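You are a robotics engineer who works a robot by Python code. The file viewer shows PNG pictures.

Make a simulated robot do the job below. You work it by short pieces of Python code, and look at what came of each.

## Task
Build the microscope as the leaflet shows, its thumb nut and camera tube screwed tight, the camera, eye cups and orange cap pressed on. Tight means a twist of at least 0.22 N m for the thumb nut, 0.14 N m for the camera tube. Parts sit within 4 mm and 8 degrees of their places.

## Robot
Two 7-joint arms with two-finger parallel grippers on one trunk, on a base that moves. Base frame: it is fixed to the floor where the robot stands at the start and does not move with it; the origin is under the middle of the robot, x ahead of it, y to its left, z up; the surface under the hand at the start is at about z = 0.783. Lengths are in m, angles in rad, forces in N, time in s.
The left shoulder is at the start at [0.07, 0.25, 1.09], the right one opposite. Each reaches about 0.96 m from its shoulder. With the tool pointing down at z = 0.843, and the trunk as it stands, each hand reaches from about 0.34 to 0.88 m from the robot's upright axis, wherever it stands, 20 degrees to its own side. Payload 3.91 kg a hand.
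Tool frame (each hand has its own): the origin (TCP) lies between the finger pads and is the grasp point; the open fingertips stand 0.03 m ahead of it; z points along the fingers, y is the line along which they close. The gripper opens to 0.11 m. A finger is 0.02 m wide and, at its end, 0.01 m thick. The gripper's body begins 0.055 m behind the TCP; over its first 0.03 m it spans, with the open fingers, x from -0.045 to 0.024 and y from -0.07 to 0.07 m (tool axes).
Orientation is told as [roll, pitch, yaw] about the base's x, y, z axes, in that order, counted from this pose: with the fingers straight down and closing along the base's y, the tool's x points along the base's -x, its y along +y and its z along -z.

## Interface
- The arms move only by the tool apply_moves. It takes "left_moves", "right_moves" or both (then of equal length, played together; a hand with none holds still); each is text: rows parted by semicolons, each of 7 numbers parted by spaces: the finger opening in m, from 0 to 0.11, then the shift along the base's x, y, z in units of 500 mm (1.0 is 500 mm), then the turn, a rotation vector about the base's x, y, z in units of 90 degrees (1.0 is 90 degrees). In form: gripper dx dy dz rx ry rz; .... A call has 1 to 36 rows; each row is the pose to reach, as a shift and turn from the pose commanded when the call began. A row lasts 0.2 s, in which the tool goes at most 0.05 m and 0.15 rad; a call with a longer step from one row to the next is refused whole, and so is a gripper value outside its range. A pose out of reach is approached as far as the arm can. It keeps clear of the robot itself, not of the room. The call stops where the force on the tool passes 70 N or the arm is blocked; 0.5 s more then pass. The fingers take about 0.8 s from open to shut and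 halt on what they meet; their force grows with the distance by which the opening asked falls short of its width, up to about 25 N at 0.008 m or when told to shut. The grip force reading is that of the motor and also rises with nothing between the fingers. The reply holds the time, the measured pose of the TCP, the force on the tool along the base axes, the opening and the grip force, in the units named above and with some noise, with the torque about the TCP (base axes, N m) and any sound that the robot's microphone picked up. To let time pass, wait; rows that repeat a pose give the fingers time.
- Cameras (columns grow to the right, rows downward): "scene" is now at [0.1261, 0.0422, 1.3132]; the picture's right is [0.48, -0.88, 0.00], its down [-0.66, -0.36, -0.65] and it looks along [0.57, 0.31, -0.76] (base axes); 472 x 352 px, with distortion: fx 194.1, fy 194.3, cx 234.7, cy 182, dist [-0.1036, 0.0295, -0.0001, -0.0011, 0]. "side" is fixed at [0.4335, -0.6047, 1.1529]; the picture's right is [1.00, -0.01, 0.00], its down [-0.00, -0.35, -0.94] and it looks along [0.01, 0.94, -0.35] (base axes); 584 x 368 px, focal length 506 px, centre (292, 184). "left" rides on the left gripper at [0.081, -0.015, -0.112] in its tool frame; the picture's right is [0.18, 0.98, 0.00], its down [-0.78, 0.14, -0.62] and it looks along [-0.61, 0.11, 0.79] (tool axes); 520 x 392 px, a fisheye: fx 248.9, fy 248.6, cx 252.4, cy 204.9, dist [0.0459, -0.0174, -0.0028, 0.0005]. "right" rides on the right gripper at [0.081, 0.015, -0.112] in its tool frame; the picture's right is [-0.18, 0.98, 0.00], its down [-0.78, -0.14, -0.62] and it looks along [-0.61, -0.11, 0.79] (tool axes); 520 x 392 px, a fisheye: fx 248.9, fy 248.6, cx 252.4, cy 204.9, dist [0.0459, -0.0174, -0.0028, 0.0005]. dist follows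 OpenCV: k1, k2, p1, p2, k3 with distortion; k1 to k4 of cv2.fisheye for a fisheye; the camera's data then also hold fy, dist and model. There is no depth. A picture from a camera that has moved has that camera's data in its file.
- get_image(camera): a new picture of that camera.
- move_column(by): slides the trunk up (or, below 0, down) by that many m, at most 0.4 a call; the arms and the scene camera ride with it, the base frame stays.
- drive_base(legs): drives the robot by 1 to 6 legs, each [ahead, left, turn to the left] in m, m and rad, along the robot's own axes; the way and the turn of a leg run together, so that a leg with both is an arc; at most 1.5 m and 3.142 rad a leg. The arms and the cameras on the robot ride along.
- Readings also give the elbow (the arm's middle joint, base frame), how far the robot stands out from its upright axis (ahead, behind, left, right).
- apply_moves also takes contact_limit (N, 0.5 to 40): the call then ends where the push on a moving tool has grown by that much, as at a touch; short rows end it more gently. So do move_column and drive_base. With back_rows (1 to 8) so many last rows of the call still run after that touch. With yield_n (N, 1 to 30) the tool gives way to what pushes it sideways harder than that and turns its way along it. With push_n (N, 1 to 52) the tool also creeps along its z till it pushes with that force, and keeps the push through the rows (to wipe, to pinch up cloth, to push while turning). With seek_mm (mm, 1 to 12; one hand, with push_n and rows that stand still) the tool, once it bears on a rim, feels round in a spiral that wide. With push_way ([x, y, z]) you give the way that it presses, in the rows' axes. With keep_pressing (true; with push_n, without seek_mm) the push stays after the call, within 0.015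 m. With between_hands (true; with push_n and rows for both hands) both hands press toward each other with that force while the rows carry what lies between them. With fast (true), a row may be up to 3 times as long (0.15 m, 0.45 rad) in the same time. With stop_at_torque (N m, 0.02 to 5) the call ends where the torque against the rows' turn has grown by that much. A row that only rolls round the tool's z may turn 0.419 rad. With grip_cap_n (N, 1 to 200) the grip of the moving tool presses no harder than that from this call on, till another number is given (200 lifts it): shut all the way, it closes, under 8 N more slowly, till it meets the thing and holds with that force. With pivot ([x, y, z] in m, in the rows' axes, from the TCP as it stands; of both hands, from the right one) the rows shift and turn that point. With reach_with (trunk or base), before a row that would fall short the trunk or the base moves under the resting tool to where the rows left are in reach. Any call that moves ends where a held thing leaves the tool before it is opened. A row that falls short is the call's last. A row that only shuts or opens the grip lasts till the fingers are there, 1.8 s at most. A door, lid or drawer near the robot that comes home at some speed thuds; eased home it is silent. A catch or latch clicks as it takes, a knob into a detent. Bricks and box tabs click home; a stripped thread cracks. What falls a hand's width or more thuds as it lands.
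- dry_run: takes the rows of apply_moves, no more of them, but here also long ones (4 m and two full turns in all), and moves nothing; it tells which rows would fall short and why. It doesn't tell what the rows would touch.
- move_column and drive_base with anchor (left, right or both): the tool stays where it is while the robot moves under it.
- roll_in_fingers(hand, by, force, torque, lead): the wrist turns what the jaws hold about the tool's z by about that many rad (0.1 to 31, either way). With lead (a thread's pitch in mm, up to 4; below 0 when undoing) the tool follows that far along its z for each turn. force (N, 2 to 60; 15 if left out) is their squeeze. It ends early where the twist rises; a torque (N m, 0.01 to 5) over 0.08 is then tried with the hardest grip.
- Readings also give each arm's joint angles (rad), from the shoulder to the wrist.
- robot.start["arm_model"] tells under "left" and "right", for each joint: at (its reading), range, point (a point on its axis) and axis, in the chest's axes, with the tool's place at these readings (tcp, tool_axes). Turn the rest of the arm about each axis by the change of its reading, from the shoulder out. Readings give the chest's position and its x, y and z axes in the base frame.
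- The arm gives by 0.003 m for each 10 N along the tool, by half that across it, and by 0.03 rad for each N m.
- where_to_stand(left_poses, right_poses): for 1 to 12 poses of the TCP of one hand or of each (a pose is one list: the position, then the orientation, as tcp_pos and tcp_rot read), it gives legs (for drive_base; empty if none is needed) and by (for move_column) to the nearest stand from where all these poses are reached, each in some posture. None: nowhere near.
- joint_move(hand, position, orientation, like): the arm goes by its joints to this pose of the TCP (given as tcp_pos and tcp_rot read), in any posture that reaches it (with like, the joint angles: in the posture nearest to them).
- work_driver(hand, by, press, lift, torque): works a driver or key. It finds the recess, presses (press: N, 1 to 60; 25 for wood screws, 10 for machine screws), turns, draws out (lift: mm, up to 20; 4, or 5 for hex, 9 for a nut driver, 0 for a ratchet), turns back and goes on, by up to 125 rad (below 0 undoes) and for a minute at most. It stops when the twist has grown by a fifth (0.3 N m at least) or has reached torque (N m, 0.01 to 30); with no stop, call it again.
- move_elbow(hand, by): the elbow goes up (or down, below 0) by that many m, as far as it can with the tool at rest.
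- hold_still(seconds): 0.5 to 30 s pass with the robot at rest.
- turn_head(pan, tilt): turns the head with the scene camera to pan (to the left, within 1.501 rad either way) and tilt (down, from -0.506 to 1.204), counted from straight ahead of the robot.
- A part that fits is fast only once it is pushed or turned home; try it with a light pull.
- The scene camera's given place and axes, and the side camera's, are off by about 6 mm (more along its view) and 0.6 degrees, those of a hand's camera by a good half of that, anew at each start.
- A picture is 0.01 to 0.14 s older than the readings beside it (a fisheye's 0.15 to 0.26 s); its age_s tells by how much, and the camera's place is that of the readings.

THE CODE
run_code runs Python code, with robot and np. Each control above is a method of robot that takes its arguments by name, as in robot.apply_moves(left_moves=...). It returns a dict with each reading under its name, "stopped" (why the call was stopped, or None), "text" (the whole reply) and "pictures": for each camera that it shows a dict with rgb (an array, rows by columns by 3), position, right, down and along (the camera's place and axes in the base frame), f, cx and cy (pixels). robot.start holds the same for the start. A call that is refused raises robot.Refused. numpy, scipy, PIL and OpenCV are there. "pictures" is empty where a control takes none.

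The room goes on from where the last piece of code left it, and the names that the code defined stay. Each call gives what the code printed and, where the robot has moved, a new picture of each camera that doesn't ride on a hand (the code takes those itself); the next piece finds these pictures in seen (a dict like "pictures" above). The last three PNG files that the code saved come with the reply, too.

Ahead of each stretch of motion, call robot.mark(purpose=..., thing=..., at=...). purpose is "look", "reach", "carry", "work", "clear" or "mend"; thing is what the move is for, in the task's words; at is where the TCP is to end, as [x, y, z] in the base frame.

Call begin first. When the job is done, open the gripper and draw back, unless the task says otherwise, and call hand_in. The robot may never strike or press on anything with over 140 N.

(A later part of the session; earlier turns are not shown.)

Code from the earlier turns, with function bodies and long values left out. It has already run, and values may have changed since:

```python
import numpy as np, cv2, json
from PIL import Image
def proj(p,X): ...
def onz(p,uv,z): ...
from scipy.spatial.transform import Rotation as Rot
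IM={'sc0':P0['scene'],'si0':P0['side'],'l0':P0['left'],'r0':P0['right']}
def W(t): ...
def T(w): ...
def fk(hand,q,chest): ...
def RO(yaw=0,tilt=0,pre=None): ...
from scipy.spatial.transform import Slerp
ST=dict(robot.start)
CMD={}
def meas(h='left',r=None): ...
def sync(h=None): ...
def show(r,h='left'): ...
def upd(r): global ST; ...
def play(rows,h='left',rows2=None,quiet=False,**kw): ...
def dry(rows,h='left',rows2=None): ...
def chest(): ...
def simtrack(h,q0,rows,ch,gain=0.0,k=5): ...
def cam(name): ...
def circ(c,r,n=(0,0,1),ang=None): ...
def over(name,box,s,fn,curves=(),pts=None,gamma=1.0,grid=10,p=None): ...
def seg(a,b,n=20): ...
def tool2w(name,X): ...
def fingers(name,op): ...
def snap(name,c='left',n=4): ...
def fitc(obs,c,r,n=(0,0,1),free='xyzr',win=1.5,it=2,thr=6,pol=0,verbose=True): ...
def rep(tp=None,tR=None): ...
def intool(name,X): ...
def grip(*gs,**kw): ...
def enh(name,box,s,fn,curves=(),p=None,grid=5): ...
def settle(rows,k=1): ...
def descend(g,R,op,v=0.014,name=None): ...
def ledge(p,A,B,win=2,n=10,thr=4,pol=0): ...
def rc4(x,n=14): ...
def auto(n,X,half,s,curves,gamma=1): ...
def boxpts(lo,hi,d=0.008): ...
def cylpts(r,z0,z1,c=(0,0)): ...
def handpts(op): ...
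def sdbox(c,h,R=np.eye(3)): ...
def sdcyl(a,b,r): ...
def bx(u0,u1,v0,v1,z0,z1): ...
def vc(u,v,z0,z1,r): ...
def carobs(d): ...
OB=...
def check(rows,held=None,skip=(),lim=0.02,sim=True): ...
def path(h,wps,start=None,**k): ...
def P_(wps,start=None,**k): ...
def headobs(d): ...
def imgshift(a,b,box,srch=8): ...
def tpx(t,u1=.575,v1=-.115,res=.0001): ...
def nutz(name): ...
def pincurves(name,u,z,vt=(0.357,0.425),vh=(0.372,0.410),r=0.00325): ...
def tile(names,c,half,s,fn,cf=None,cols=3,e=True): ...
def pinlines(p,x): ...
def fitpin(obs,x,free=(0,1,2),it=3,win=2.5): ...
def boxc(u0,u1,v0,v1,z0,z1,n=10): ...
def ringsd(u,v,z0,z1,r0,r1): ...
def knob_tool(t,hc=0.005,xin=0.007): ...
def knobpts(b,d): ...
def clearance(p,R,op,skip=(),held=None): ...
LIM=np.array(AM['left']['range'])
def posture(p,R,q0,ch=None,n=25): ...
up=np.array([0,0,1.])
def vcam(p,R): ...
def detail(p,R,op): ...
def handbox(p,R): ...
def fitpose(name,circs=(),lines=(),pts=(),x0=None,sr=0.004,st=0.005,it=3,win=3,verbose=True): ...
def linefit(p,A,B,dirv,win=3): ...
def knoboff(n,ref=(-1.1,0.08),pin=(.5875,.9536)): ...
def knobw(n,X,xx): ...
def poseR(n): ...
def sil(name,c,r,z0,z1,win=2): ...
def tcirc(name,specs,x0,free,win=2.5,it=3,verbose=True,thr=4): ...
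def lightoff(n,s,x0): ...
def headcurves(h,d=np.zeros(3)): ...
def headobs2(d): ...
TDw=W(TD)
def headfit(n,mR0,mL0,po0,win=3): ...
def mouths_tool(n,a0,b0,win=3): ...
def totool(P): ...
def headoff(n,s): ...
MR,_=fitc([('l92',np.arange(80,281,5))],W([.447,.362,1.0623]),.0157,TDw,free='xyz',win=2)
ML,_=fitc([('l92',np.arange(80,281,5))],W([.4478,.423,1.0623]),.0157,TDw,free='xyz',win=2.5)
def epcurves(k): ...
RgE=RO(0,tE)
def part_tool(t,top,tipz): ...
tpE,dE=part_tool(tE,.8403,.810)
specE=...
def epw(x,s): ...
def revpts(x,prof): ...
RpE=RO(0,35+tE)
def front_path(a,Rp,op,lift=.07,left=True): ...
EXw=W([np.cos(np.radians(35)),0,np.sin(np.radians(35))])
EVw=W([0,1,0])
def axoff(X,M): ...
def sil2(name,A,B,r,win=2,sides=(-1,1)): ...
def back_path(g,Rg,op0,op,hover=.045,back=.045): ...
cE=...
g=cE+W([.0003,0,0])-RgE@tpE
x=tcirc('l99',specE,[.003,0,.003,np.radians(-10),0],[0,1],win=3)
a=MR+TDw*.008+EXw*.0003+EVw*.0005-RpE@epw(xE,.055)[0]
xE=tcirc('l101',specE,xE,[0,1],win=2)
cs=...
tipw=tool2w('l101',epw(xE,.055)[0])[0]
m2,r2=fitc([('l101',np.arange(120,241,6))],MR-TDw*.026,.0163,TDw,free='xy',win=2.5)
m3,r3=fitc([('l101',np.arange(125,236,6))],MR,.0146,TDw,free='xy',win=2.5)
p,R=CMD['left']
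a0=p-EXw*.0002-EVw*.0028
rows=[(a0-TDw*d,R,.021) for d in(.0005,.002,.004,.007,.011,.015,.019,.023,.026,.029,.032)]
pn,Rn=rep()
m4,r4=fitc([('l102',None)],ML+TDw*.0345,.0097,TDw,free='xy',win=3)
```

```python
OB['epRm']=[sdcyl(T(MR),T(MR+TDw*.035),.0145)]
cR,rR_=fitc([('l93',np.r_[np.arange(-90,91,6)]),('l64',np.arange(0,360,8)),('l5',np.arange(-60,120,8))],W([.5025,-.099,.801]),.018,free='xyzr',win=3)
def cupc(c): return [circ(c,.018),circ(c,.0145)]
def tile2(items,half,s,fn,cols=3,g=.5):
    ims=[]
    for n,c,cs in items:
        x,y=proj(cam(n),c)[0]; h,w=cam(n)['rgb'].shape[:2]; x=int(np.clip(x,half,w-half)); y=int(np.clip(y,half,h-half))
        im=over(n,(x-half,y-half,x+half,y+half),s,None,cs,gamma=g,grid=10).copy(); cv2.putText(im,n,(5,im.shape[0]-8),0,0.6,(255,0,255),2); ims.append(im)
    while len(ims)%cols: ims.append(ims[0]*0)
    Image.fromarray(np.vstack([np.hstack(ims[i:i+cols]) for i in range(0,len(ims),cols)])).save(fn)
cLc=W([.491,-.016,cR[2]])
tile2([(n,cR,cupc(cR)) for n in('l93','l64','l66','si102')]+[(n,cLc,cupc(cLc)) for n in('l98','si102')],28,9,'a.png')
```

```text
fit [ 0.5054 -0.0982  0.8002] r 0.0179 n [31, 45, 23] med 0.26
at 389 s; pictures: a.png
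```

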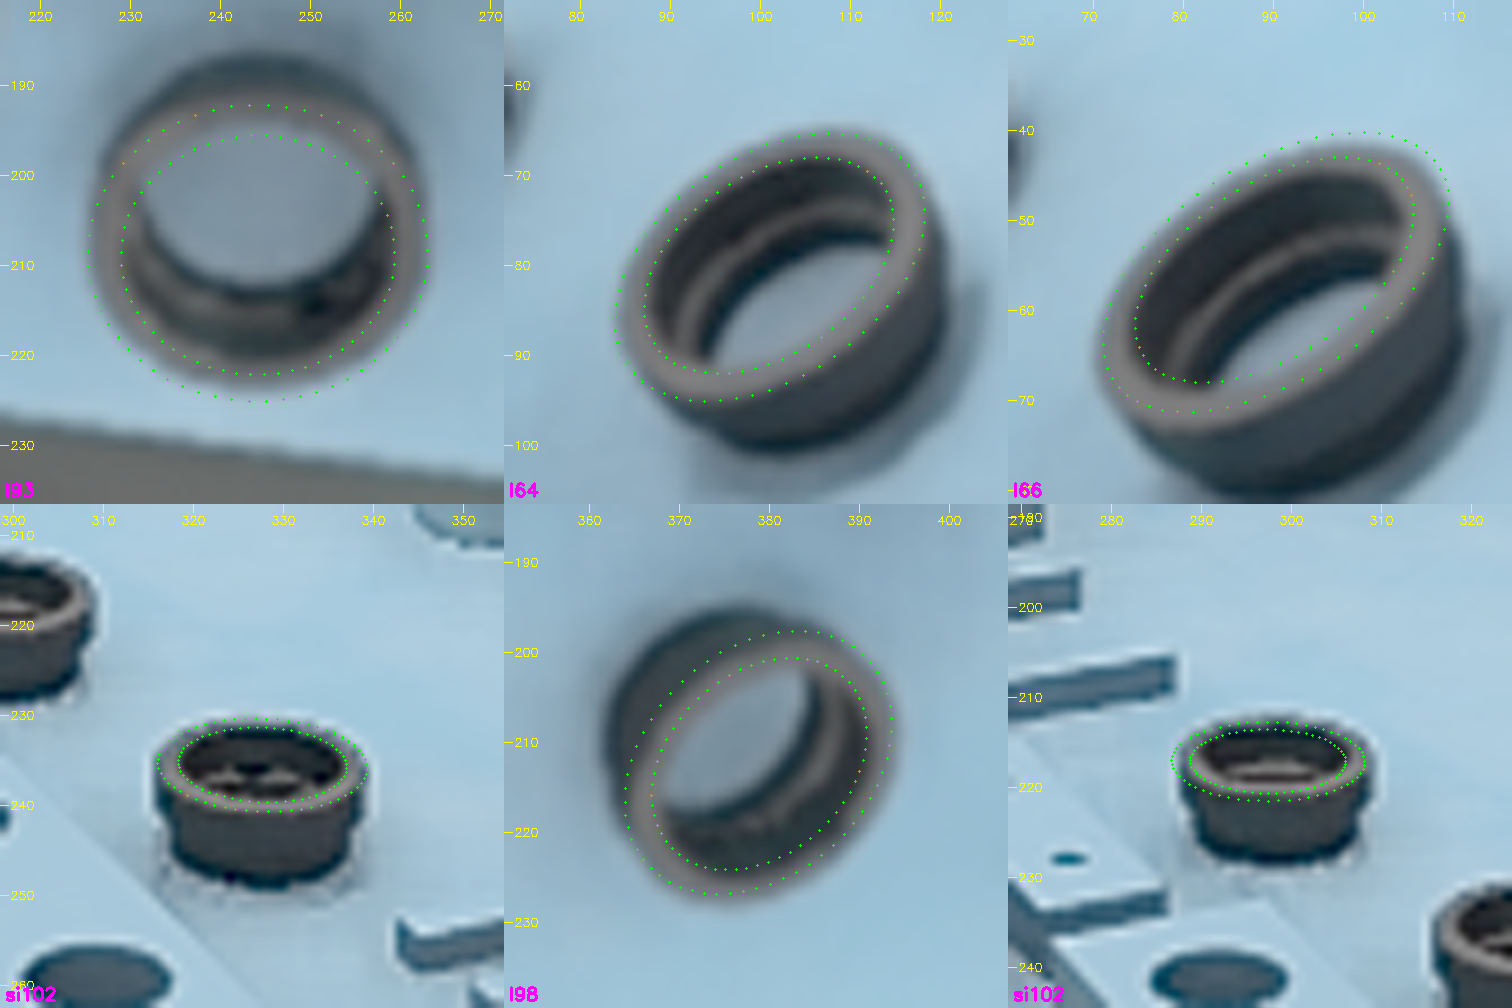

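```python
CU={'L':np.array([.4912,-.0155]),'R':np.array([.5045,-.0985])}
tC=-20; RgC=RO(0,tC); RpC=RO(0,35+tC); dC=np.array([np.sin(np.radians(tC)),0,np.cos(np.radians(tC))])
A_=np.array([-.004,0,.0315]); low=np.array([-.01,0,.0315]); tpC=A_-dC*(.8005-(.788+(low-A_)@dC)); print(tpC)
MIC={k:OB[k] for k in('head','epLm','epRm')}; MIC['cups']=[sdcyl(T(m+TDw*.029),T(m+TDw*.045),.018) for m in(ML,MR)]; MIC['top']=[vc(.5186,.3916,1.03,1.09,.015)]
def armclear(Q,ch,rad=.062):
    best=(1,None)
    for i,q in enumerate(Q):
        pts=fk('left',q,ch)[2]; Pt=T(np.vstack([seg(pts[3],pts[5]),seg(pts[1],pts[3])]))
        for o,fs in MIC.items():
            d=min(f(Pt).min() for f in fs)-rad
            if d<best[0]: best=(round(float(d),3),o,i)
    return best
goals={'cupL':(W([*CU['L'],.8005])-RgC@tpC,RgC),'cupR':(W([*CU['R'],.8005])-RgC@tpC,RgC),'tube':(W([.613,.010,.84]),RO(0)),'cam':(W([.617,-.2686,.835]),RO(0,0)),'cam15':(W([.617,-.2686,.835]),RO(0,15))}
for dz in(0,.06,.10,.14):
    ch=chest()+[0,0,dz]; qs=simtrack('left',ST['left_joint angles'],[CMD['left']]*3,ch,.012)[-1]
    for k,(g,Rg) in goals.items():
        rows=back_path(g,Rg,.04,.05,hover=0.0); Q=simtrack('left',qs,rows,ch,.012); e=np.linalg.norm(fk('left',Q[-1],ch)[0]-g)*1000
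        print(dz,k,'err %.1f'%e,'margin %.2f'%np.minimum(Q-LIM[:,0],LIM[:,1]-Q).min(),Q[-1].round(2),'elbow',T(fk('left',Q[-1],ch)[2][3]).round(3),armclear(Q[6:],ch))
    for z in(1.12,1.17,1.20):
        q,e,m=posture(W([.5186,.3916,z]),RO(0),qs,ch); print('   place',z,'margin %.2f'%m,q.round(2))
```

```text
[-0.0004  0.      0.0217]
0 cupL err 0.0 margin 0.15 [ 1.18  0.84 -1.71  1.6   1.63 -1.3   1.12] elbow [0.433 0.297 1.151] (0.006, 'cups', 12)
0 cupR err 0.0 margin 0.15 [ 1.2   0.65 -1.69  1.45  1.65 -1.33  1.16] elbow [0.455 0.223 1.137] (0.053, 'cups', 7)
0 tube err 0.0 margin 0.15 [ 1.23  0.87 -1.67  1.5   1.37 -1.2   1.08] elbow [0.434 0.304 1.167] (0.014, 'cups', 13)
0 cam err 0.0 margin 0.15 [ 1.26  0.2  -1.66  0.92  1.42 -1.27  1.15] elbow [0.454 0.045 1.138] (0.076, 'cups', 6)
0 cam15 err 0.0 margin 0.15 [ 1.26  0.26 -1.7   1.12  1.11 -1.2   1.4 ] elbow [0.458 0.065 1.136] (0.074, 'cups', 6)
   place 1.12 margin 0.31 [ 1.57  1.79 -1.44  1.81  1.6  -1.7   0.42]
   place 1.17 margin 0.18 [ 1.56  1.76 -1.3   1.78  1.63 -1.83  0.43]
   place 1.2 margin 0.10 [ 1.55  1.74 -1.21  1.76  1.64 -1.91  0.43]
0.06 cupL err 0.0 margin 0.13 [ 1.16  0.77 -1.82  1.48  1.65 -1.17  1.06] elbow [0.438 0.273 1.196] (0.055, 'cups', 13)
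0.06 cupR err 0.0 margin 0.13 [ 1.17  0.59 -1.79  1.33  1.68 -1.21  1.09] elbow [0.453 0.201 1.18 ] (0.103, 'cups', 10)
0.06 tube err 0.0 margin 0.13 [ 1.22  0.8  -1.8   1.4   1.39 -1.06  1.07] elbow [0.441 0.282 1.214] (0.065, 'cups', 13)
0.06 cam err 0.0 margin 0.13 [ 1.2   0.13 -1.73  0.76  1.46 -1.17  1.08] elbow [0.439 0.021 1.173] (0.132, 'cups', 6)
0.06 cam15 err 0.0 margin 0.13 [ 1.21  0.2  -1.78  0.98  1.13 -1.08  1.38] elbow [0.446 0.045 1.174] (0.13, 'cups', 6)
   place 1.12 margin 0.45 [ 1.6   1.79 -1.62  1.82  1.56 -1.56  0.42]
   place 1.17 margin 0.32 [ 1.61  1.79 -1.5   1.81  1.59 -1.68  0.42]
   place 1.2 margin 0.25 [ 1.61  1.78 -1.42  1.8   1.61 -1.76  0.43]
0.1 cupL err 0.0 margin 0.14 [ 1.14  0.72 -1.89  1.39  1.68 -1.1   1.01] elbow [0.441 0.254 1.222] (0.088, 'cups', 13)
0.1 cupR err 0.0 margin 0.14 [ 1.14  0.53 -1.85  1.23  1.71 -1.14  1.04] elbow [0.451 0.182 1.206] (0.132, 'cups', 11)
0.1 tube err 0.0 margin 0.14 [ 1.2   0.75 -1.87  1.31  1.42 -0.97  1.05] elbow [0.444 0.263 1.242] (0.099, 'cups', 13)
0.1 cam err 0.0 margin 0.14 [ 1.15  0.06 -1.77  0.6   1.51 -1.1   1.  ] elbow [ 0.422 -0.002  1.193] (0.163, 'cups', 3)
0.1 cam15 err 0.0 margin 0.14 [ 1.16  0.14 -1.83  0.87  1.16 -1.    1.36] elbow [0.434 0.028 1.196] (0.162, 'cups', 4)
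   place 1.12 margin 0.55 [ 1.61  1.79 -1.73  1.81  1.54 -1.46  0.42]
   place 1.17 margin 0.42 [ 1.63  1.8  -1.61  1.82  1.56 -1.59  0.42]
   place 1.2 margin 0.34 [ 1.63  1.79 -1.54  1.81  1.58 -1.66  0.42]
0.14 cupL err 0.0 margin 0.16 [ 1.11  0.66 -1.94  1.28  1.72 -1.03  0.96] elbow [0.44  0.233 1.245] (0.119, 'cups', 13)
0.14 cupR err 0.0 margin 0.16 [ 1.1   0.47 -1.9   1.11  1.75 -1.08  0.97] elbow [0.445 0.162 1.228] (0.161, 'cups', 15)
0.14 tube err 0.0 margin 0.16 [ 1.16  0.69 -1.93  1.21  1.46 -0.89  1.02] elbow [0.446 0.242 1.266] (0.129, 'cups', 13)
0.14 cam err 0.0 margin 0.16 [ 1.08 -0.06 -1.79  0.34  1.58 -1.05  0.85] elbow [ 0.389 -0.041  1.208] (0.182, 'cups', 1)
0.14 cam15 err 0.0 margin 0.16 [ 1.11  0.08 -1.87  0.71  1.2  -0.92  1.3 ] elbow [0.416 0.006 1.215] (0.182, 'cups', 1)
   place 1.12 margin 0.65 [ 1.61  1.77 -1.84  1.79  1.51 -1.35  0.43]
   place 1.17 margin 0.52 [ 1.63  1.79 -1.72  1.81  1.54 -1.49  0.42]
   place 1.2 margin 0.44 [ 1.64  1.8  -1.65  1.82  1.56 -1.57  0.42]
at 389 s; pictures: none, as the robot has not moved
```

```python
p0,R0c=CMD['left']
robot.mark(purpose="clear",thing="second eyepiece",at=[float(k) for k in p0+TDw*.04+up*.09])
r0=[(p0,R0c,.040)]
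play(r0+P_([(p0+TDw*.042,R0c,.044)],start=r0[0],v=.02,slow=None,slow0=(.01,.011)))
z0=chest()[2]; r=upd(robot.move_column(by=.09)); show(r); sync('left'); sync('right'); print(chest(),z0)
snap('l103',n=6); rep()
pn,Rn=IM['l103']['tcp']; pm,Rm=meas('left'); CMD['left']=((pn+pm)/2,Slerp([0,1],Rot.from_matrix([Rn,Rm]))(.5).as_matrix())
gC=W([*CU['L'],.8005])-RgC@tpC
wps=[(W([.47,.16,1.12]),RO(0,2),.05),(gC+up*.12+W([0,.015,0]),RgC,.05),(gC+up*.032,RgC,.05)]
rows=settle(P_(wps,blend=[.12,.06]))
Q=check(rows+P_([(gC,RgC,.048)],start=rows[-1]),lim=.04); print(armclear(Q,chest())); d=dry(rows)
over('l103',(130,20,390,240),4,'a.png',[circ(m+TDw*.0345,.0097,TDw) for m in(ML,MR)]);
```

```text
t=390.6 stop: None | T [0.405  0.3611 1.1301] rot [ -0.4  -24.98   0.3 ] F [-0.8 -0.  -0.3] M [ 0.02 -0.02  0.  ] open 0.0439 grip 0.1
   q [1.738, 2.236, -1.485, 2.36, 1.44, -1.414, 0.524] elbow [0.0036 0.5274 1.2194]
    left joints allow a turn about the tool's z of: [3.491, -2.443]
   err mm [ 1.7  2.3 -0.4] deg [-0.42 -0.06  0.15]
t=392.3 stop: None | T [0.4045 0.3596 1.2205] rot [ -0.4  -24.98   0.3 ] F [ 0.2  0.1 -0.2] M [ 0.03  0.02 -0.03] open 0.0439 grip 0.0
   q [1.747, 2.236, -1.491, 2.361, 1.436, -1.419, 0.524] elbow [0.0031 0.525  1.3073]
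[-0.0436 -0.0913  1.3462] 1.2544
now T [0.4043 0.3613 1.2199] rot [ -0.48 -25.     0.27] | vs cmd mm [-0.2  1.7 -0.6] deg [-0.07 -0.02 -0.07]
23 rows; near: {'fing-cupL': (5.5, 22), 'fing-table': (3.9, 22), 'fing-cupR': (26.1, 22), 'fing-eph': (32.1, 22)}
  q end [ 1.12  0.74 -1.82  1.41  1.64 -1.14  1.03] min margin [1.24 0.38 0.74 0.15 1.18 0.54 1.81]
(0.072, 'cups', 22)
18 rows: every row is in reach
at 392 s; pictures: scene, side, a.png
```

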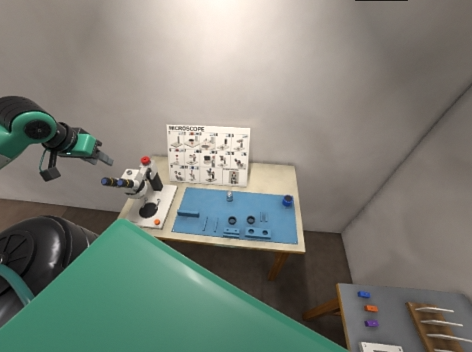

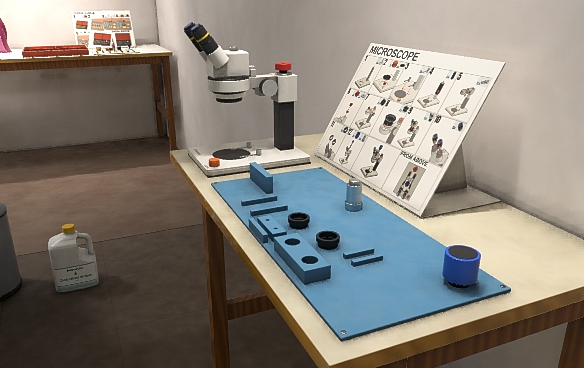

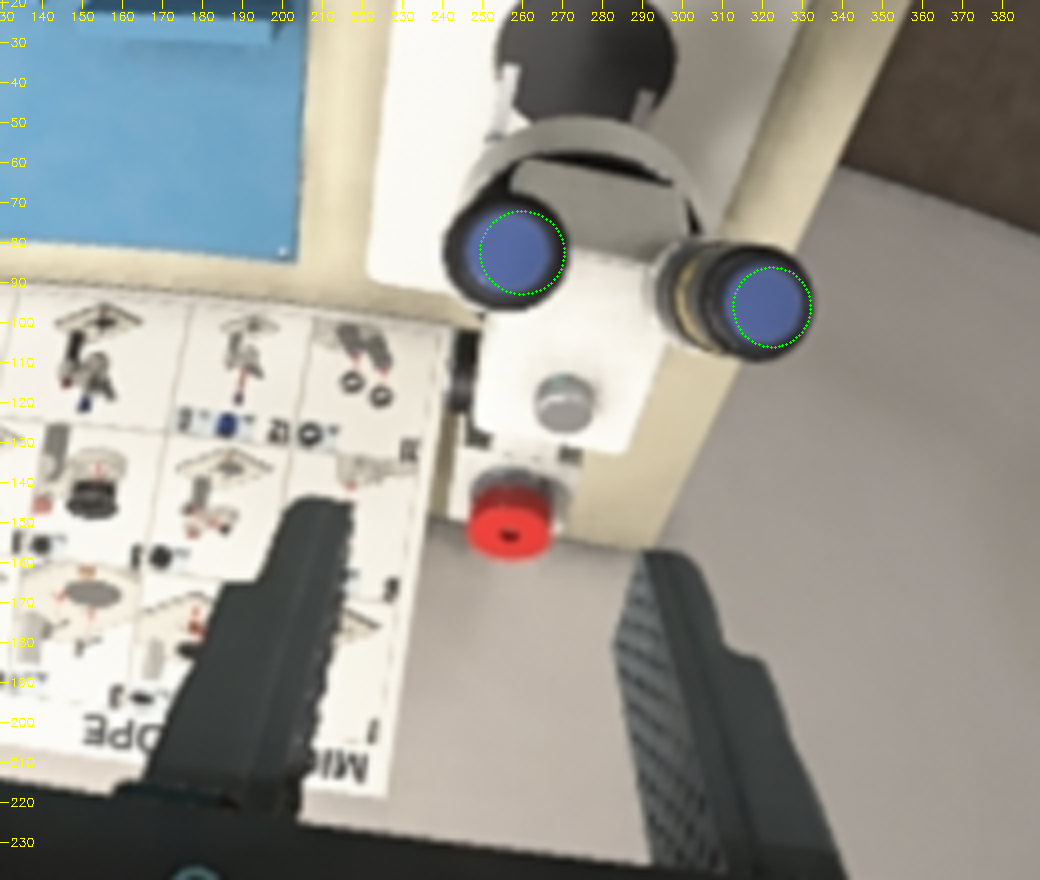

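```python
eL,_=fitc([('l103',None)],ML+TDw*.0345,.0097,TDw,free='xy',win=3); eR,_=fitc([('l103',None)],MR+TDw*.0345,.0097,TDw,free='xy',win=3.5); print(axoff(eL,ML),axoff(eR,MR))
robot.mark(purpose="reach",thing="eye cup",at=[float(k) for k in gC])
play(rows); rep(); snap('l104',n=6)
def cupfit(n,c,win=3):
    c1,_=fitc([(n,np.r_[np.arange(-100,101,6)])],c,.0179,free='xy',win=win); c2,_=fitc([(n,np.arange(110,251,6))],c1,.0144,free='xy',win=2); return (c1+c2)/2
cC=cupfit('l104',W([*CU['L'],.8005]))
pl=[circ(cC,.018),circ(cC,.0145)]+[gC+x@RgC.T for x in[seg([.01,s*.034,.0315],[-.01,s*.034,.0315],6) for s in(1,-1)]]
over('l104',(130,60,390,260),4,'a.png',pl+fingers('l104',ST['left_opening']),gamma=.7);
```

```text
fit [0.4268 0.4238 1.0903] r 0.0097 n [31] med 0.59
fit [0.4278 0.3633 1.091 ] r 0.0097 n [27] med 0.48
[-0.21  0.93 34.5 ] [ 0.78  1.22 34.5 ]
t=396.1 stop: None | T [ 0.4986 -0.0141  0.8526] rot [ 0.06 20.11 -0.27] F [ 0.1  0.9 -0.2] M [-0.01 -0.02  0.01] open 0.0497 grip 0.0
   q [1.178, 0.778, -1.838, 1.497, 1.648, -1.168, 1.066] elbow [0.4409 0.2765 1.2295]
    left joints allow a turn about the tool's z of: [4.014, -1.92]
   err mm [ 0.4  1.4 -0.4] deg [ 0.05  0.11 -0.29]
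now T [ 0.4983 -0.0126  0.8524] rot [ 0.24 19.99 -0.15] | vs cmd mm [ 0.1  2.9 -0.6] deg [ 0.22 -0.01 -0.23]
fit [ 0.4899 -0.0159  0.8005] r 0.0179 n [20] med 0.28
fit [ 0.4897 -0.0169  0.8005] r 0.0144 n [21] med 0.30
at 396 s; pictures: scene, side, a.png
```

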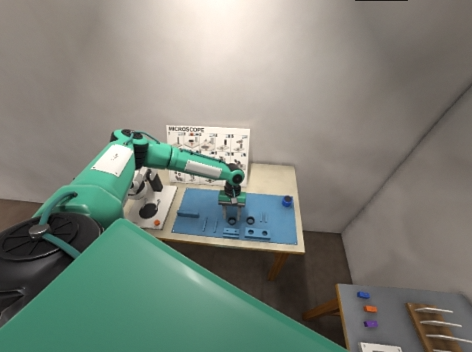

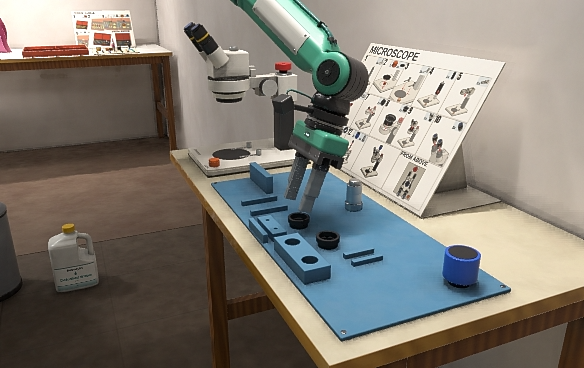

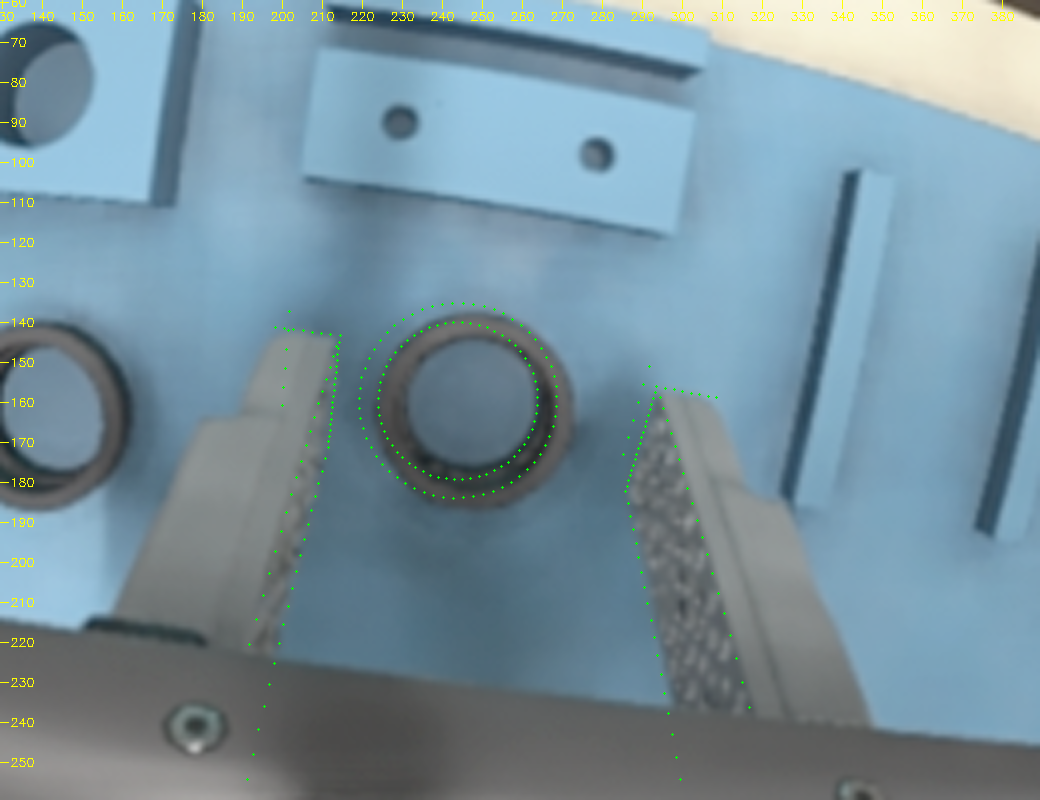

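```python
cC,rr=fitc([('l104',None)],onz(cam('l104'),(248.2,162),.8005),.018,free='xyr',win=2)
pn,_=IM['l104']['tcp']; g=cC-RgC@tpC+0.6*(CMD['left'][0]-pn)*[1,1,0]+up*.0005
descend(g,RgC,.047,v=.014,name='l105')
specC=[(0,.018,np.arange(0,360,6))]
xC=tcirc('l105',specC,[*intool('l105',cC),np.radians(-20),0],[0,1],win=3); print('want',tpC*1000)
over('l105',(170,90,350,230),5,'a.png',[tool2w('l105',circ(epw(xC,s)[0],r,-epw(xC,0)[1])) for s,r in((0,.018),(0,.0145),(.0155,.0125))]+fingers('l105',ST['left_opening']),gamma=.7);
```

```text
fit [ 0.4915 -0.013   0.8005] r 0.0185 n [45] med 0.20
t=397.4 stop: None | T [ 0.4989 -0.0162  0.8216] rot [ 0.17 20.23 -0.15] F [-0.1  0.3  0.1] M [-0.02 -0.03  0.01] open 0.0479 grip 0.0
   q [1.126, 0.738, -1.833, 1.422, 1.641, -1.136, 1.033] elbow [0.4394 0.2612 1.2126]
    left joints allow a turn about the tool's z of: [4.014, -1.92]
   err mm [ 0.5 -1.4  0.1] deg [ 0.16  0.23 -0.21]
now T [ 0.4994 -0.0134  0.8211] rot [ 0.24 20.19 -0.06] | vs cmd mm [ 0.9  1.4 -0.4] deg [ 0.23  0.19 -0.15]
l105 [-0.25  0.19 22.05] tilt deg [-20.   0.] [(56, -0.06)]
want [-0.4266  0.     21.6822]
at 397 s; pictures: scene, side, a.png
```

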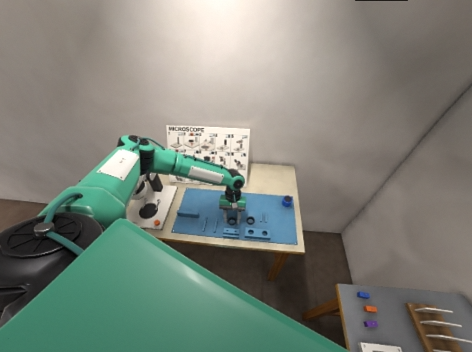

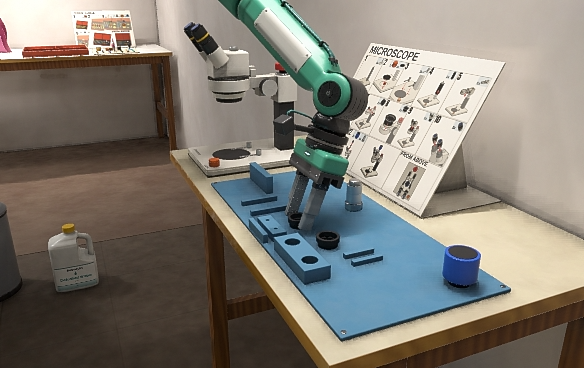

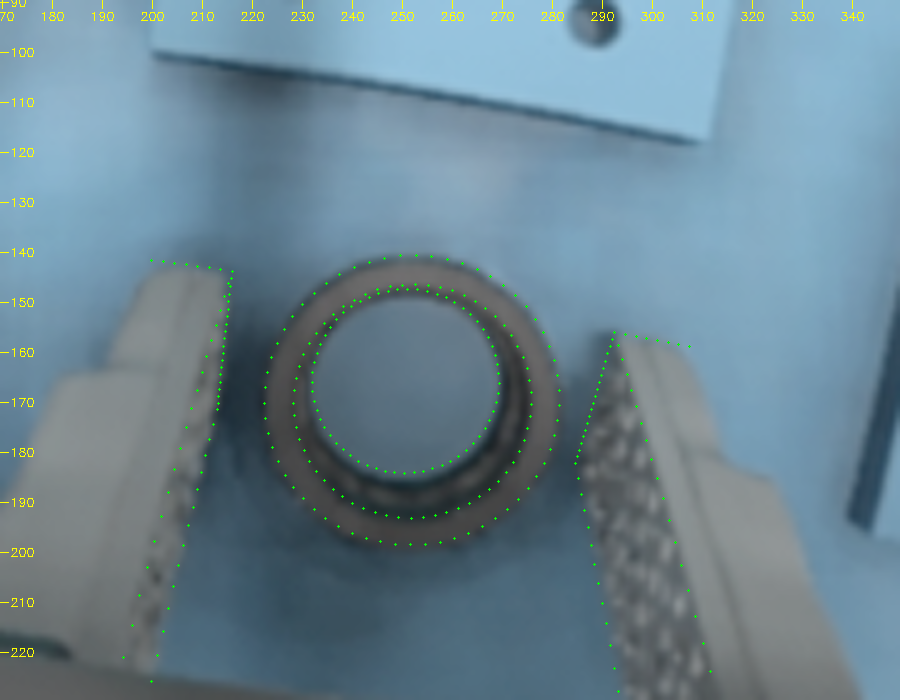

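```python
grip(.041,.028); snap('l106',n=8); rep()
specC=[(0,.0182,np.r_[np.arange(-60,61,5),np.arange(120,241,5)]),(.0155,.0127,np.arange(-110,111,6))]
xC=tcirc('l106',specC,xC,[0,1,3],win=2.5)
xC=tcirc('l106',specC,[*xC[:3],np.radians(-20),0],[0,1],win=2.5)
HC=revpts(xC,[(0,.018),(.01,.018),(.0155,.016)]); OB.pop('cupL',None)
ETL=ML+TDw*.0345; ETR=MR+TDw*.0345+EXw*.0006-EVw*.0005
a=ETL+TDw*.005-RpC@epw(xC,.0155)[0]
rows=front_path(a,RpC,.028,lift=.06); Q=check(rows,held=HC,lim=.04); print(armclear(Q,chest())); d=dry(rows)
if 'every row is in reach' in d['text'] and np.minimum(Q-LIM[:,0],LIM[:,1]-Q).min()>0.08 and .034<ST['left_opening']<.038:
    robot.mark(purpose="carry",thing="eye cup",at=[float(k) for k in a-TDw*.01])
    play(rows); rep(); snap('l107',n=8); snap('si107','side',n=10)
    xC=tcirc('l107',specC[:1],xC,[0,1],win=2)
    cs=[circ(ETL,.0097,TDw),circ(ETR,.0097,TDw)]+[tool2w('l107',circ(epw(xC,s)[0],r,-epw(xC,0)[1])) for s,r in((0,.018),(.0155,.0127))]
    over('l107',(140,90,320,230),6,'a.png',cs,gamma=.6); enh('si107',(150,0,250,80),11,'b.png')
```

```text
t=398.7 stop: None | T [ 0.4986 -0.0162  0.8217] rot [-0.06 19.77 -0.38] F [-0.1 -0.5  0.7] M [-0.01  0.02  0.02] open 0.0356 grip 24.3
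   q [1.124, 0.744, -1.833, 1.429, 1.634, -1.127, 1.037] elbow [0.4365 0.2642 1.2119]
    left_mean force: [-0.2, 0.0, 0.16] / right_mean force: [0.2, -0.16, -0.09] / left joints allow a turn about the tool's z of: [4.014, -1.92]
   err mm [ 0.1 -1.4  0.2] deg [-0.05 -0.23 -0.36]
now T [ 0.4998 -0.0145  0.8221] rot [-0.02 19.8  -0.29] | vs cmd mm [1.4 0.3 0.6] deg [-0.02 -0.2  -0.29]
l106 [-0.08 -0.13 22.05] tilt deg [-22.69   0.  ] [(37, -0.08), (37, -0.01)]
l106 [-0.63  0.14 22.05] tilt deg [-20.   0.] [(39, -0.4), (37, -0.3)]
22 rows; near: {'fing-table': (5.9, 0), 'fing-eph': (37.7, 0), 'fing-cupR': (33.2, 0), 'held-table': (1.1, 0), 'fing-epRm': (21.1, 20), 'held-epRm': (25.1, 15), 'held-epLm': (4.7, 20), 'fing-epLm': (10.2, 20)}
  q end [ 1.62  2.22 -1.71  2.15  1.4  -1.26  0.35] min margin [1.34 0.32 0.74 0.31 1.21 0.52 1.83]
(0.076, 'cups', 0)
22 rows: every row is in reach
t=403.4 stop: None | T [0.4091 0.4234 1.1268] rot [  0.   -15.01  -0.1 ] F [0.2 0.1 1.3] M [ 0.01 -0.    0.02] open 0.0356 grip 24.4
   q [1.677, 2.229, -1.719, 2.161, 1.393, -1.306, 0.346] elbow [0.     0.529  1.3192]
    left joints allow a turn about the tool's z of: [3.316, -2.618]
   err mm [ 0.2  0.6 -1.6] deg [-0.   -0.01 -0.1 ]
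now T [0.4095 0.4238 1.128 ] rot [ -0.08 -15.04  -0.01] | vs cmd mm [ 0.6  1.  -0.3] deg [-0.07 -0.04 -0.03]
l107 [-0.65 -0.12 22.05] tilt deg [-20.   0.] [(50, -0.17)]
at 403 s; pictures: scene, side, a.png, b.png
```

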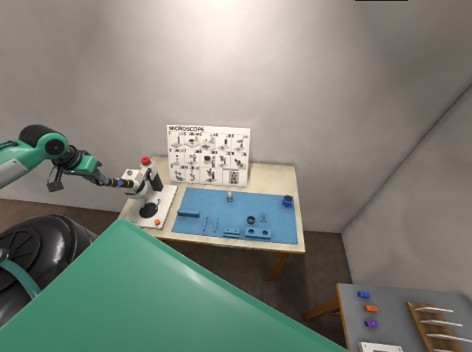

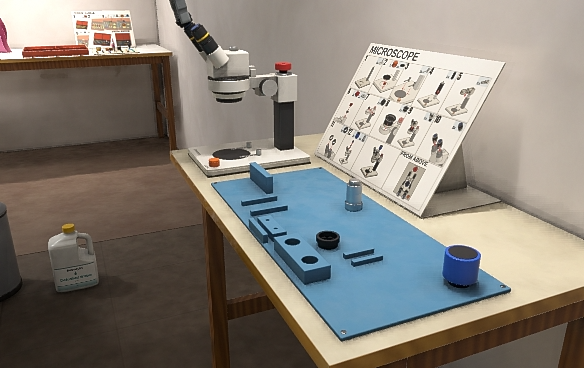

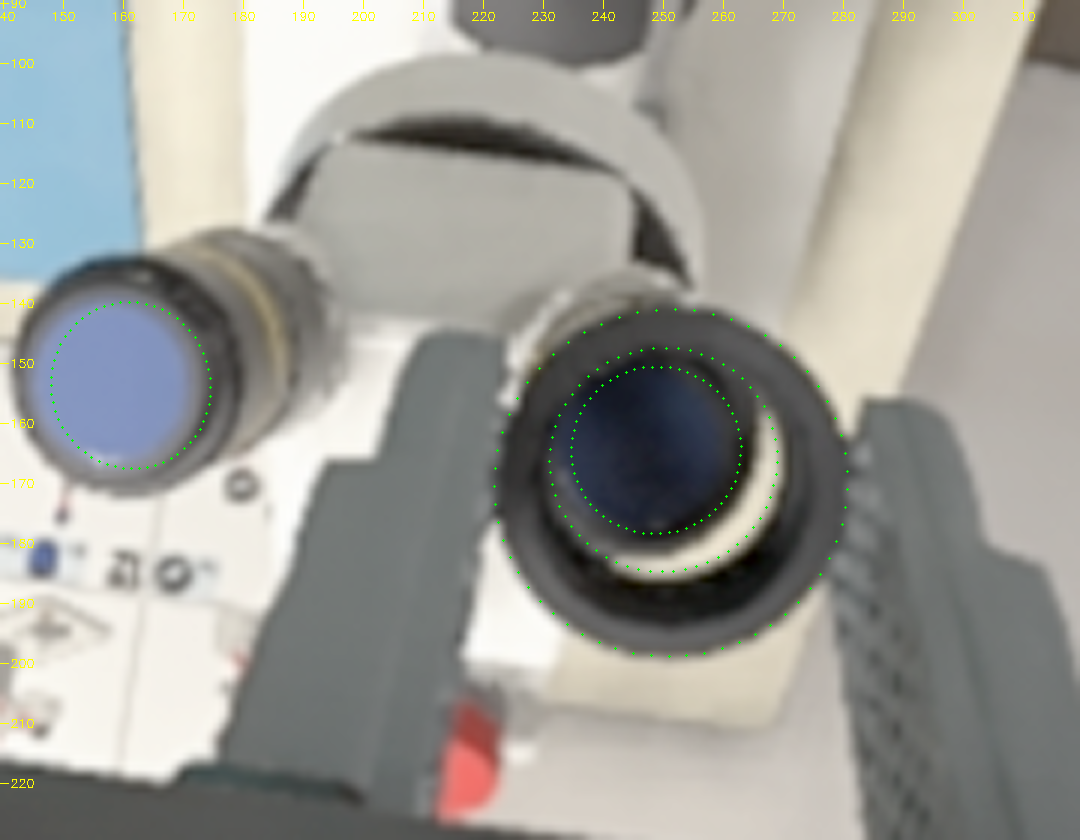

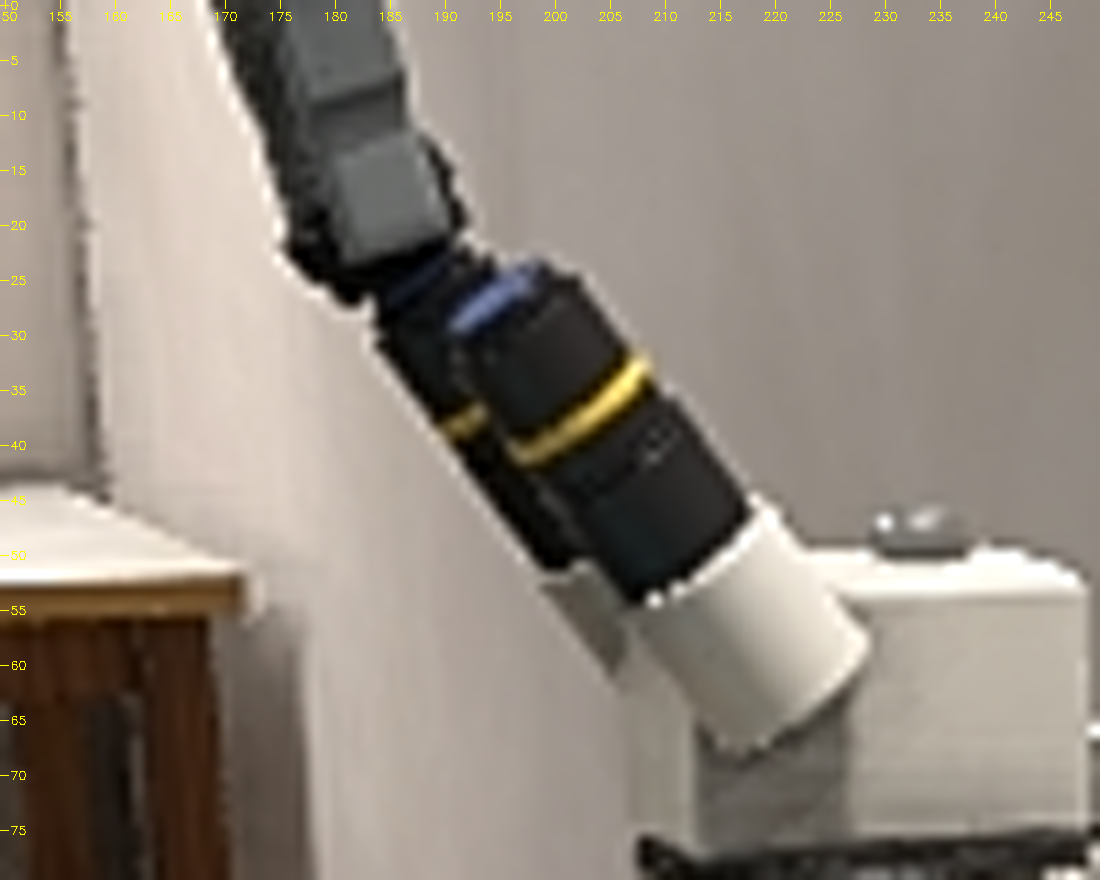

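```python
def cupoff(n,ET,xC,ang=np.arange(10,110,4),guess=(-.001,-.002)):
    g=ET+EXw*guess[0]+EVw*guess[1]
    sh,_=fitc([(n,ang)],g-TDw*.0055,.0143,TDw,free='xy',win=1.5,verbose=False,pol=0)
    B=tool2w(n,epw(xC,.0155)[0])[0]
    return sh+TDw*.0055,B
eR,_=fitc([('l107',None)],ETR-EXw*.001-EVw*.002,.0097,TDw,free='xy',win=2); print('right lens',axoff(eR,ETR))
B=tool2w('l107',epw(xC,.0155)[0])[0]; print('cup bottom',axoff(B,ETL))
b2,rb=fitc([('l107',np.arange(-20,100,4))],B,.0130,TDw,free='xy',win=2.2,thr=25); print('bore',axoff(b2,ETL))
sh,_=fitc([('l107',np.arange(-5,90,4))],ETL-EXw*.001-EVw*.002-TDw*.0055,.0143,TDw,free='xy',win=2,thr=25); print('shoulder',axoff(sh,ETL))
le,_=fitc([('l107',np.arange(0,360,6))],ETL-EXw*.001-EVw*.002,.0097,TDw,free='xy',win=1.5,thr=3); print('lens',axoff(le,ETL))
over('l107',(215,135,290,205),14,'a.png',[circ(b2,.013,TDw),circ(sh,.0143,TDw),circ(le,.0097,TDw)],gamma=.45,grid=5);
```

```text
fit [0.4266 0.3602 1.0902] r 0.0097 n [41] med 0.51
right lens [-1.25 -1.3  -0.  ]
cup bottom [0.36 0.7  4.35]
fit [0.425  0.4236 1.0944] r 0.0130 n [30] med 0.10
bore [0.62 0.72 4.35]
fit [0.4301 0.421  1.0859] r 0.0143 n [23] med 0.10
shoulder [-0.05 -1.85 -5.5 ]
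fit [0.4262 0.4216 1.0899] r 0.0097 n [50] med 0.28
lens [-0.93 -1.32  0.  ]
at 403 s; pictures: a.png
```

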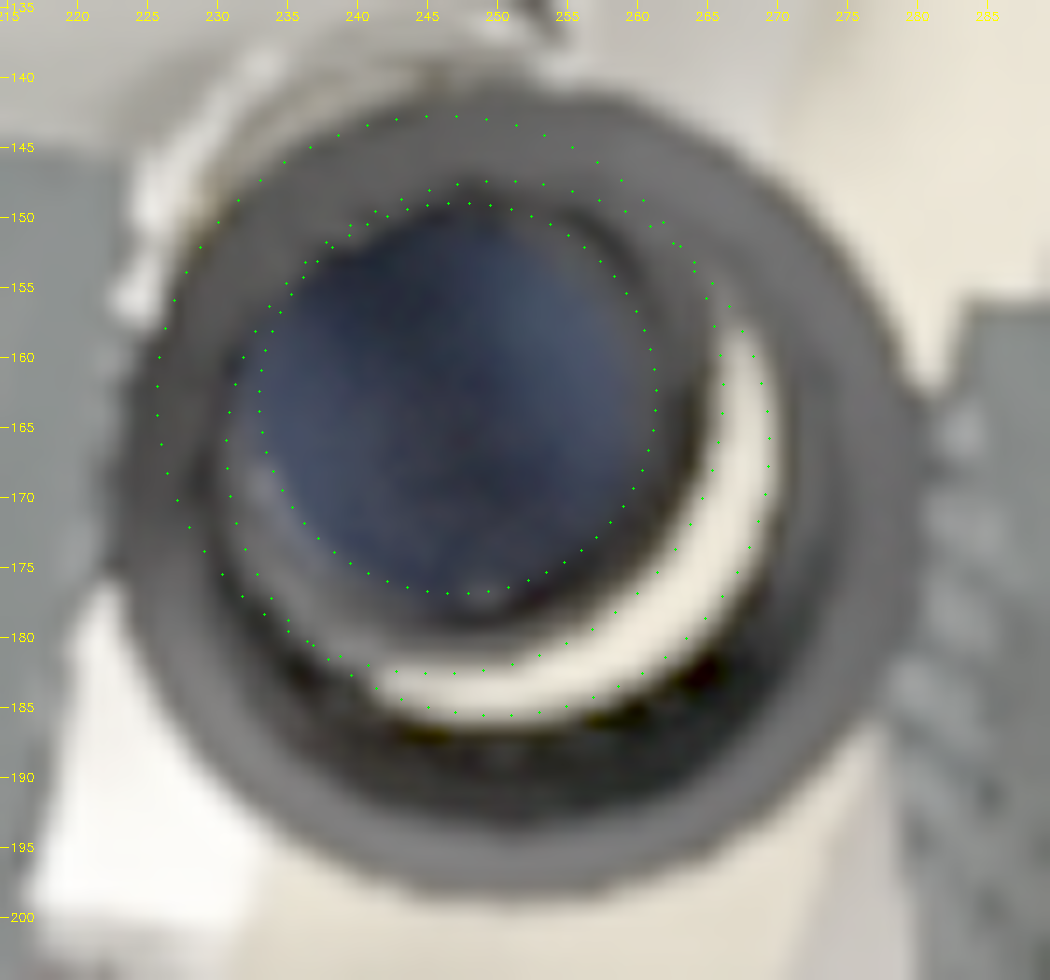

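```python
p,R=CMD['left']; a0=p-EXw*.0008-EVw*.0015
rows=[(a0-TDw*d,R,.028) for d in(.001,.0025,.004,.006,.008,.010,.012)]
robot.mark(purpose="work",thing="eye cup",at=[float(k) for k in rows[-1][0]])
r=play(rows,contact_limit=4); pn,Rn=rep(); snap('l108',n=8)
B=tool2w('l108',epw(xC,.0155)[0])[0]; print('cup bottom',axoff(B,ETL))
le,_=fitc([('l108',np.arange(0,360,6))],B-TDw*((B-ETL)@TDw),.0097,TDw,free='xy',win=2.5,thr=3); print('lens',axoff(le,ETL))
eR,_=fitc([('l108',None)],ETR-EXw*.0005-EVw*.001,.0097,TDw,free='xy',win=3); print('right lens',axoff(eR,ETR))
over('l108',(215,135,290,205),14,'a.png',[circ(B,.013,TDw),circ(le,.0097,TDw)],gamma=.45,grid=5);
```

```text
t=404.9 stop: stopped in row 5 (left hand): the force on the tool changed by as much as was asked; the commanded pose now lies on the row's line, as far along as the tool got | T [0.4109 0.4221 1.1241] rot [  0.   -15.01  -0.1 ] F [-1.1  0.3 -0.4] M [0.   0.03 0.04] open 0.0356 grip 25.1
   q [1.674, 2.222, -1.73, 2.159, 1.388, -1.295, 0.354] elbow [0.0049 0.5252 1.325 ]
    left joints allow a turn about the tool's z of: [3.316, -2.618] / stopped in row 5 (left hand): the force on the tool changed by as much as was asked; the commanded pose now lies on the row's line, as far along as the tool got
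   err mm [-4.2  0.8  6. ] deg [-0.   -0.01 -0.1 ]
now T [0.4112 0.4217 1.127 ] rot [ -0.13 -15.    -0.05] | vs cmd mm [ 0.3 -0.3  2.9] deg [-0.13  0.01  0.01]
cup bottom [ 1.09 -1.36  2.49]
fit [0.428  0.4212 1.0911] r 0.0097 n [55] med 0.41
lens [ 1.18 -1.67 -0.  ]
fit [0.4283 0.3593 1.0913] r 0.0097 n [35] med 0.55
right lens [ 0.73 -2.2  -0.  ]
at 405 s; pictures: scene, side, a.png
```

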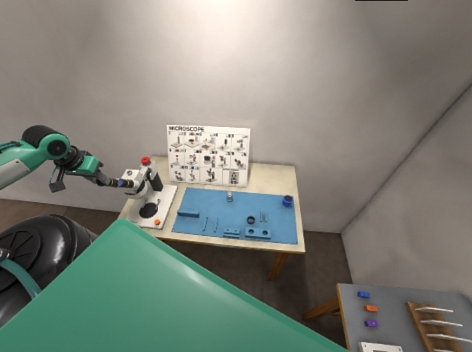

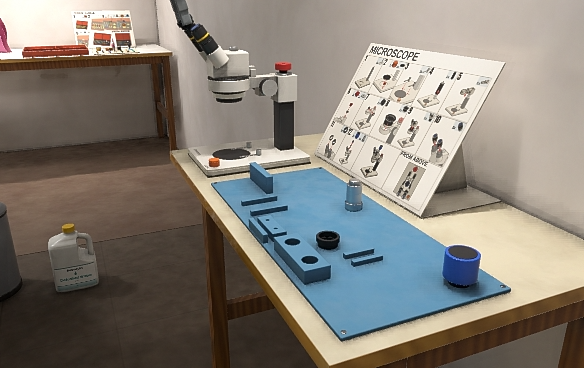

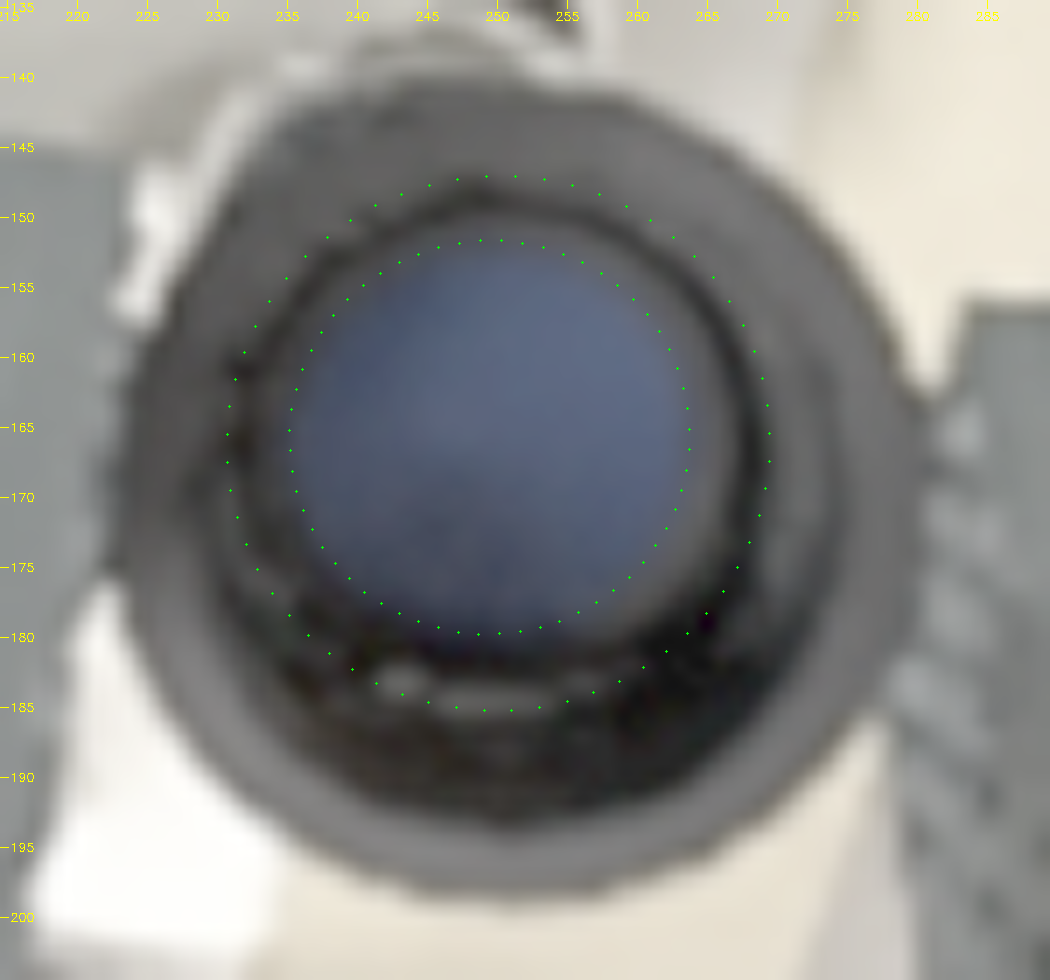

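```python
p,R=CMD['left']
r=play([(p,R,.028)]*3,push_n=18,seek_mm=2,push_way=[float(k) for k in -TDw]); pn,Rn=rep(); snap('l109',n=8); snap('si109','side',n=10)
xC2=tcirc('l109',specC[:1],xC,[0,1,2],win=2)
B=tool2w('l109',epw(xC,.0155)[0])[0]; print('cup bottom',axoff(B,ETL),'reading',axoff(meas()[0]+meas()[1]@epw(xC,.0155)[0],ETL))
over('l109',(215,135,290,205),14,'a.png',[tool2w('l109',circ(xC[:3],.018,-dC))],gamma=.45,grid=5); enh('si109',(150,0,250,80),11,'b.png');
```

```text
t=407.2 stop: stopped in row 3 (left hand): it sank and bears again, or is held from two sides; the commanded pose is now the measured one | T [0.4141 0.4218 1.1213] rot [  0.92 -14.95  -0.38] F [-2.8 -0.4  4.7] M [-0.03  0.   -0.05] open 0.0353 grip 24.6
   q [1.662, 2.206, -1.737, 2.154, 1.367, -1.283, 0.368] elbow [0.0105 0.5273 1.3223]
    left_mean force: [-3.53, -1.09, 6.59] / right_mean force: [0.1, -0.15, 0.05] / left joints allow a turn about the tool's z of: [3.316, -2.618] / the left tool went since the first touch: [0.0017, 0.0012, -0.0011] / heard: snap / stopped in row 3 (left hand): it sank and bears again, or is held from two sides; the commanded pose is now the measured one
   err mm [ 3.2 -0.2 -2.8] deg [ 0.89  0.05 -0.05]
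now T [0.4151 0.4232 1.1214] rot [  0.88 -15.01  -0.36] | vs cmd mm [1.  1.3 0.1] deg [-0.04 -0.06  0.02]
l109 [ 0.11 -0.3  20.6 ] tilt deg [-20.   0.] [(50, 0.01)]
cup bottom [ 1.08  0.63 -4.23] reading [ 0.15 -0.69 -3.76]
at 407 s; pictures: scene, side, a.png, b.png
```

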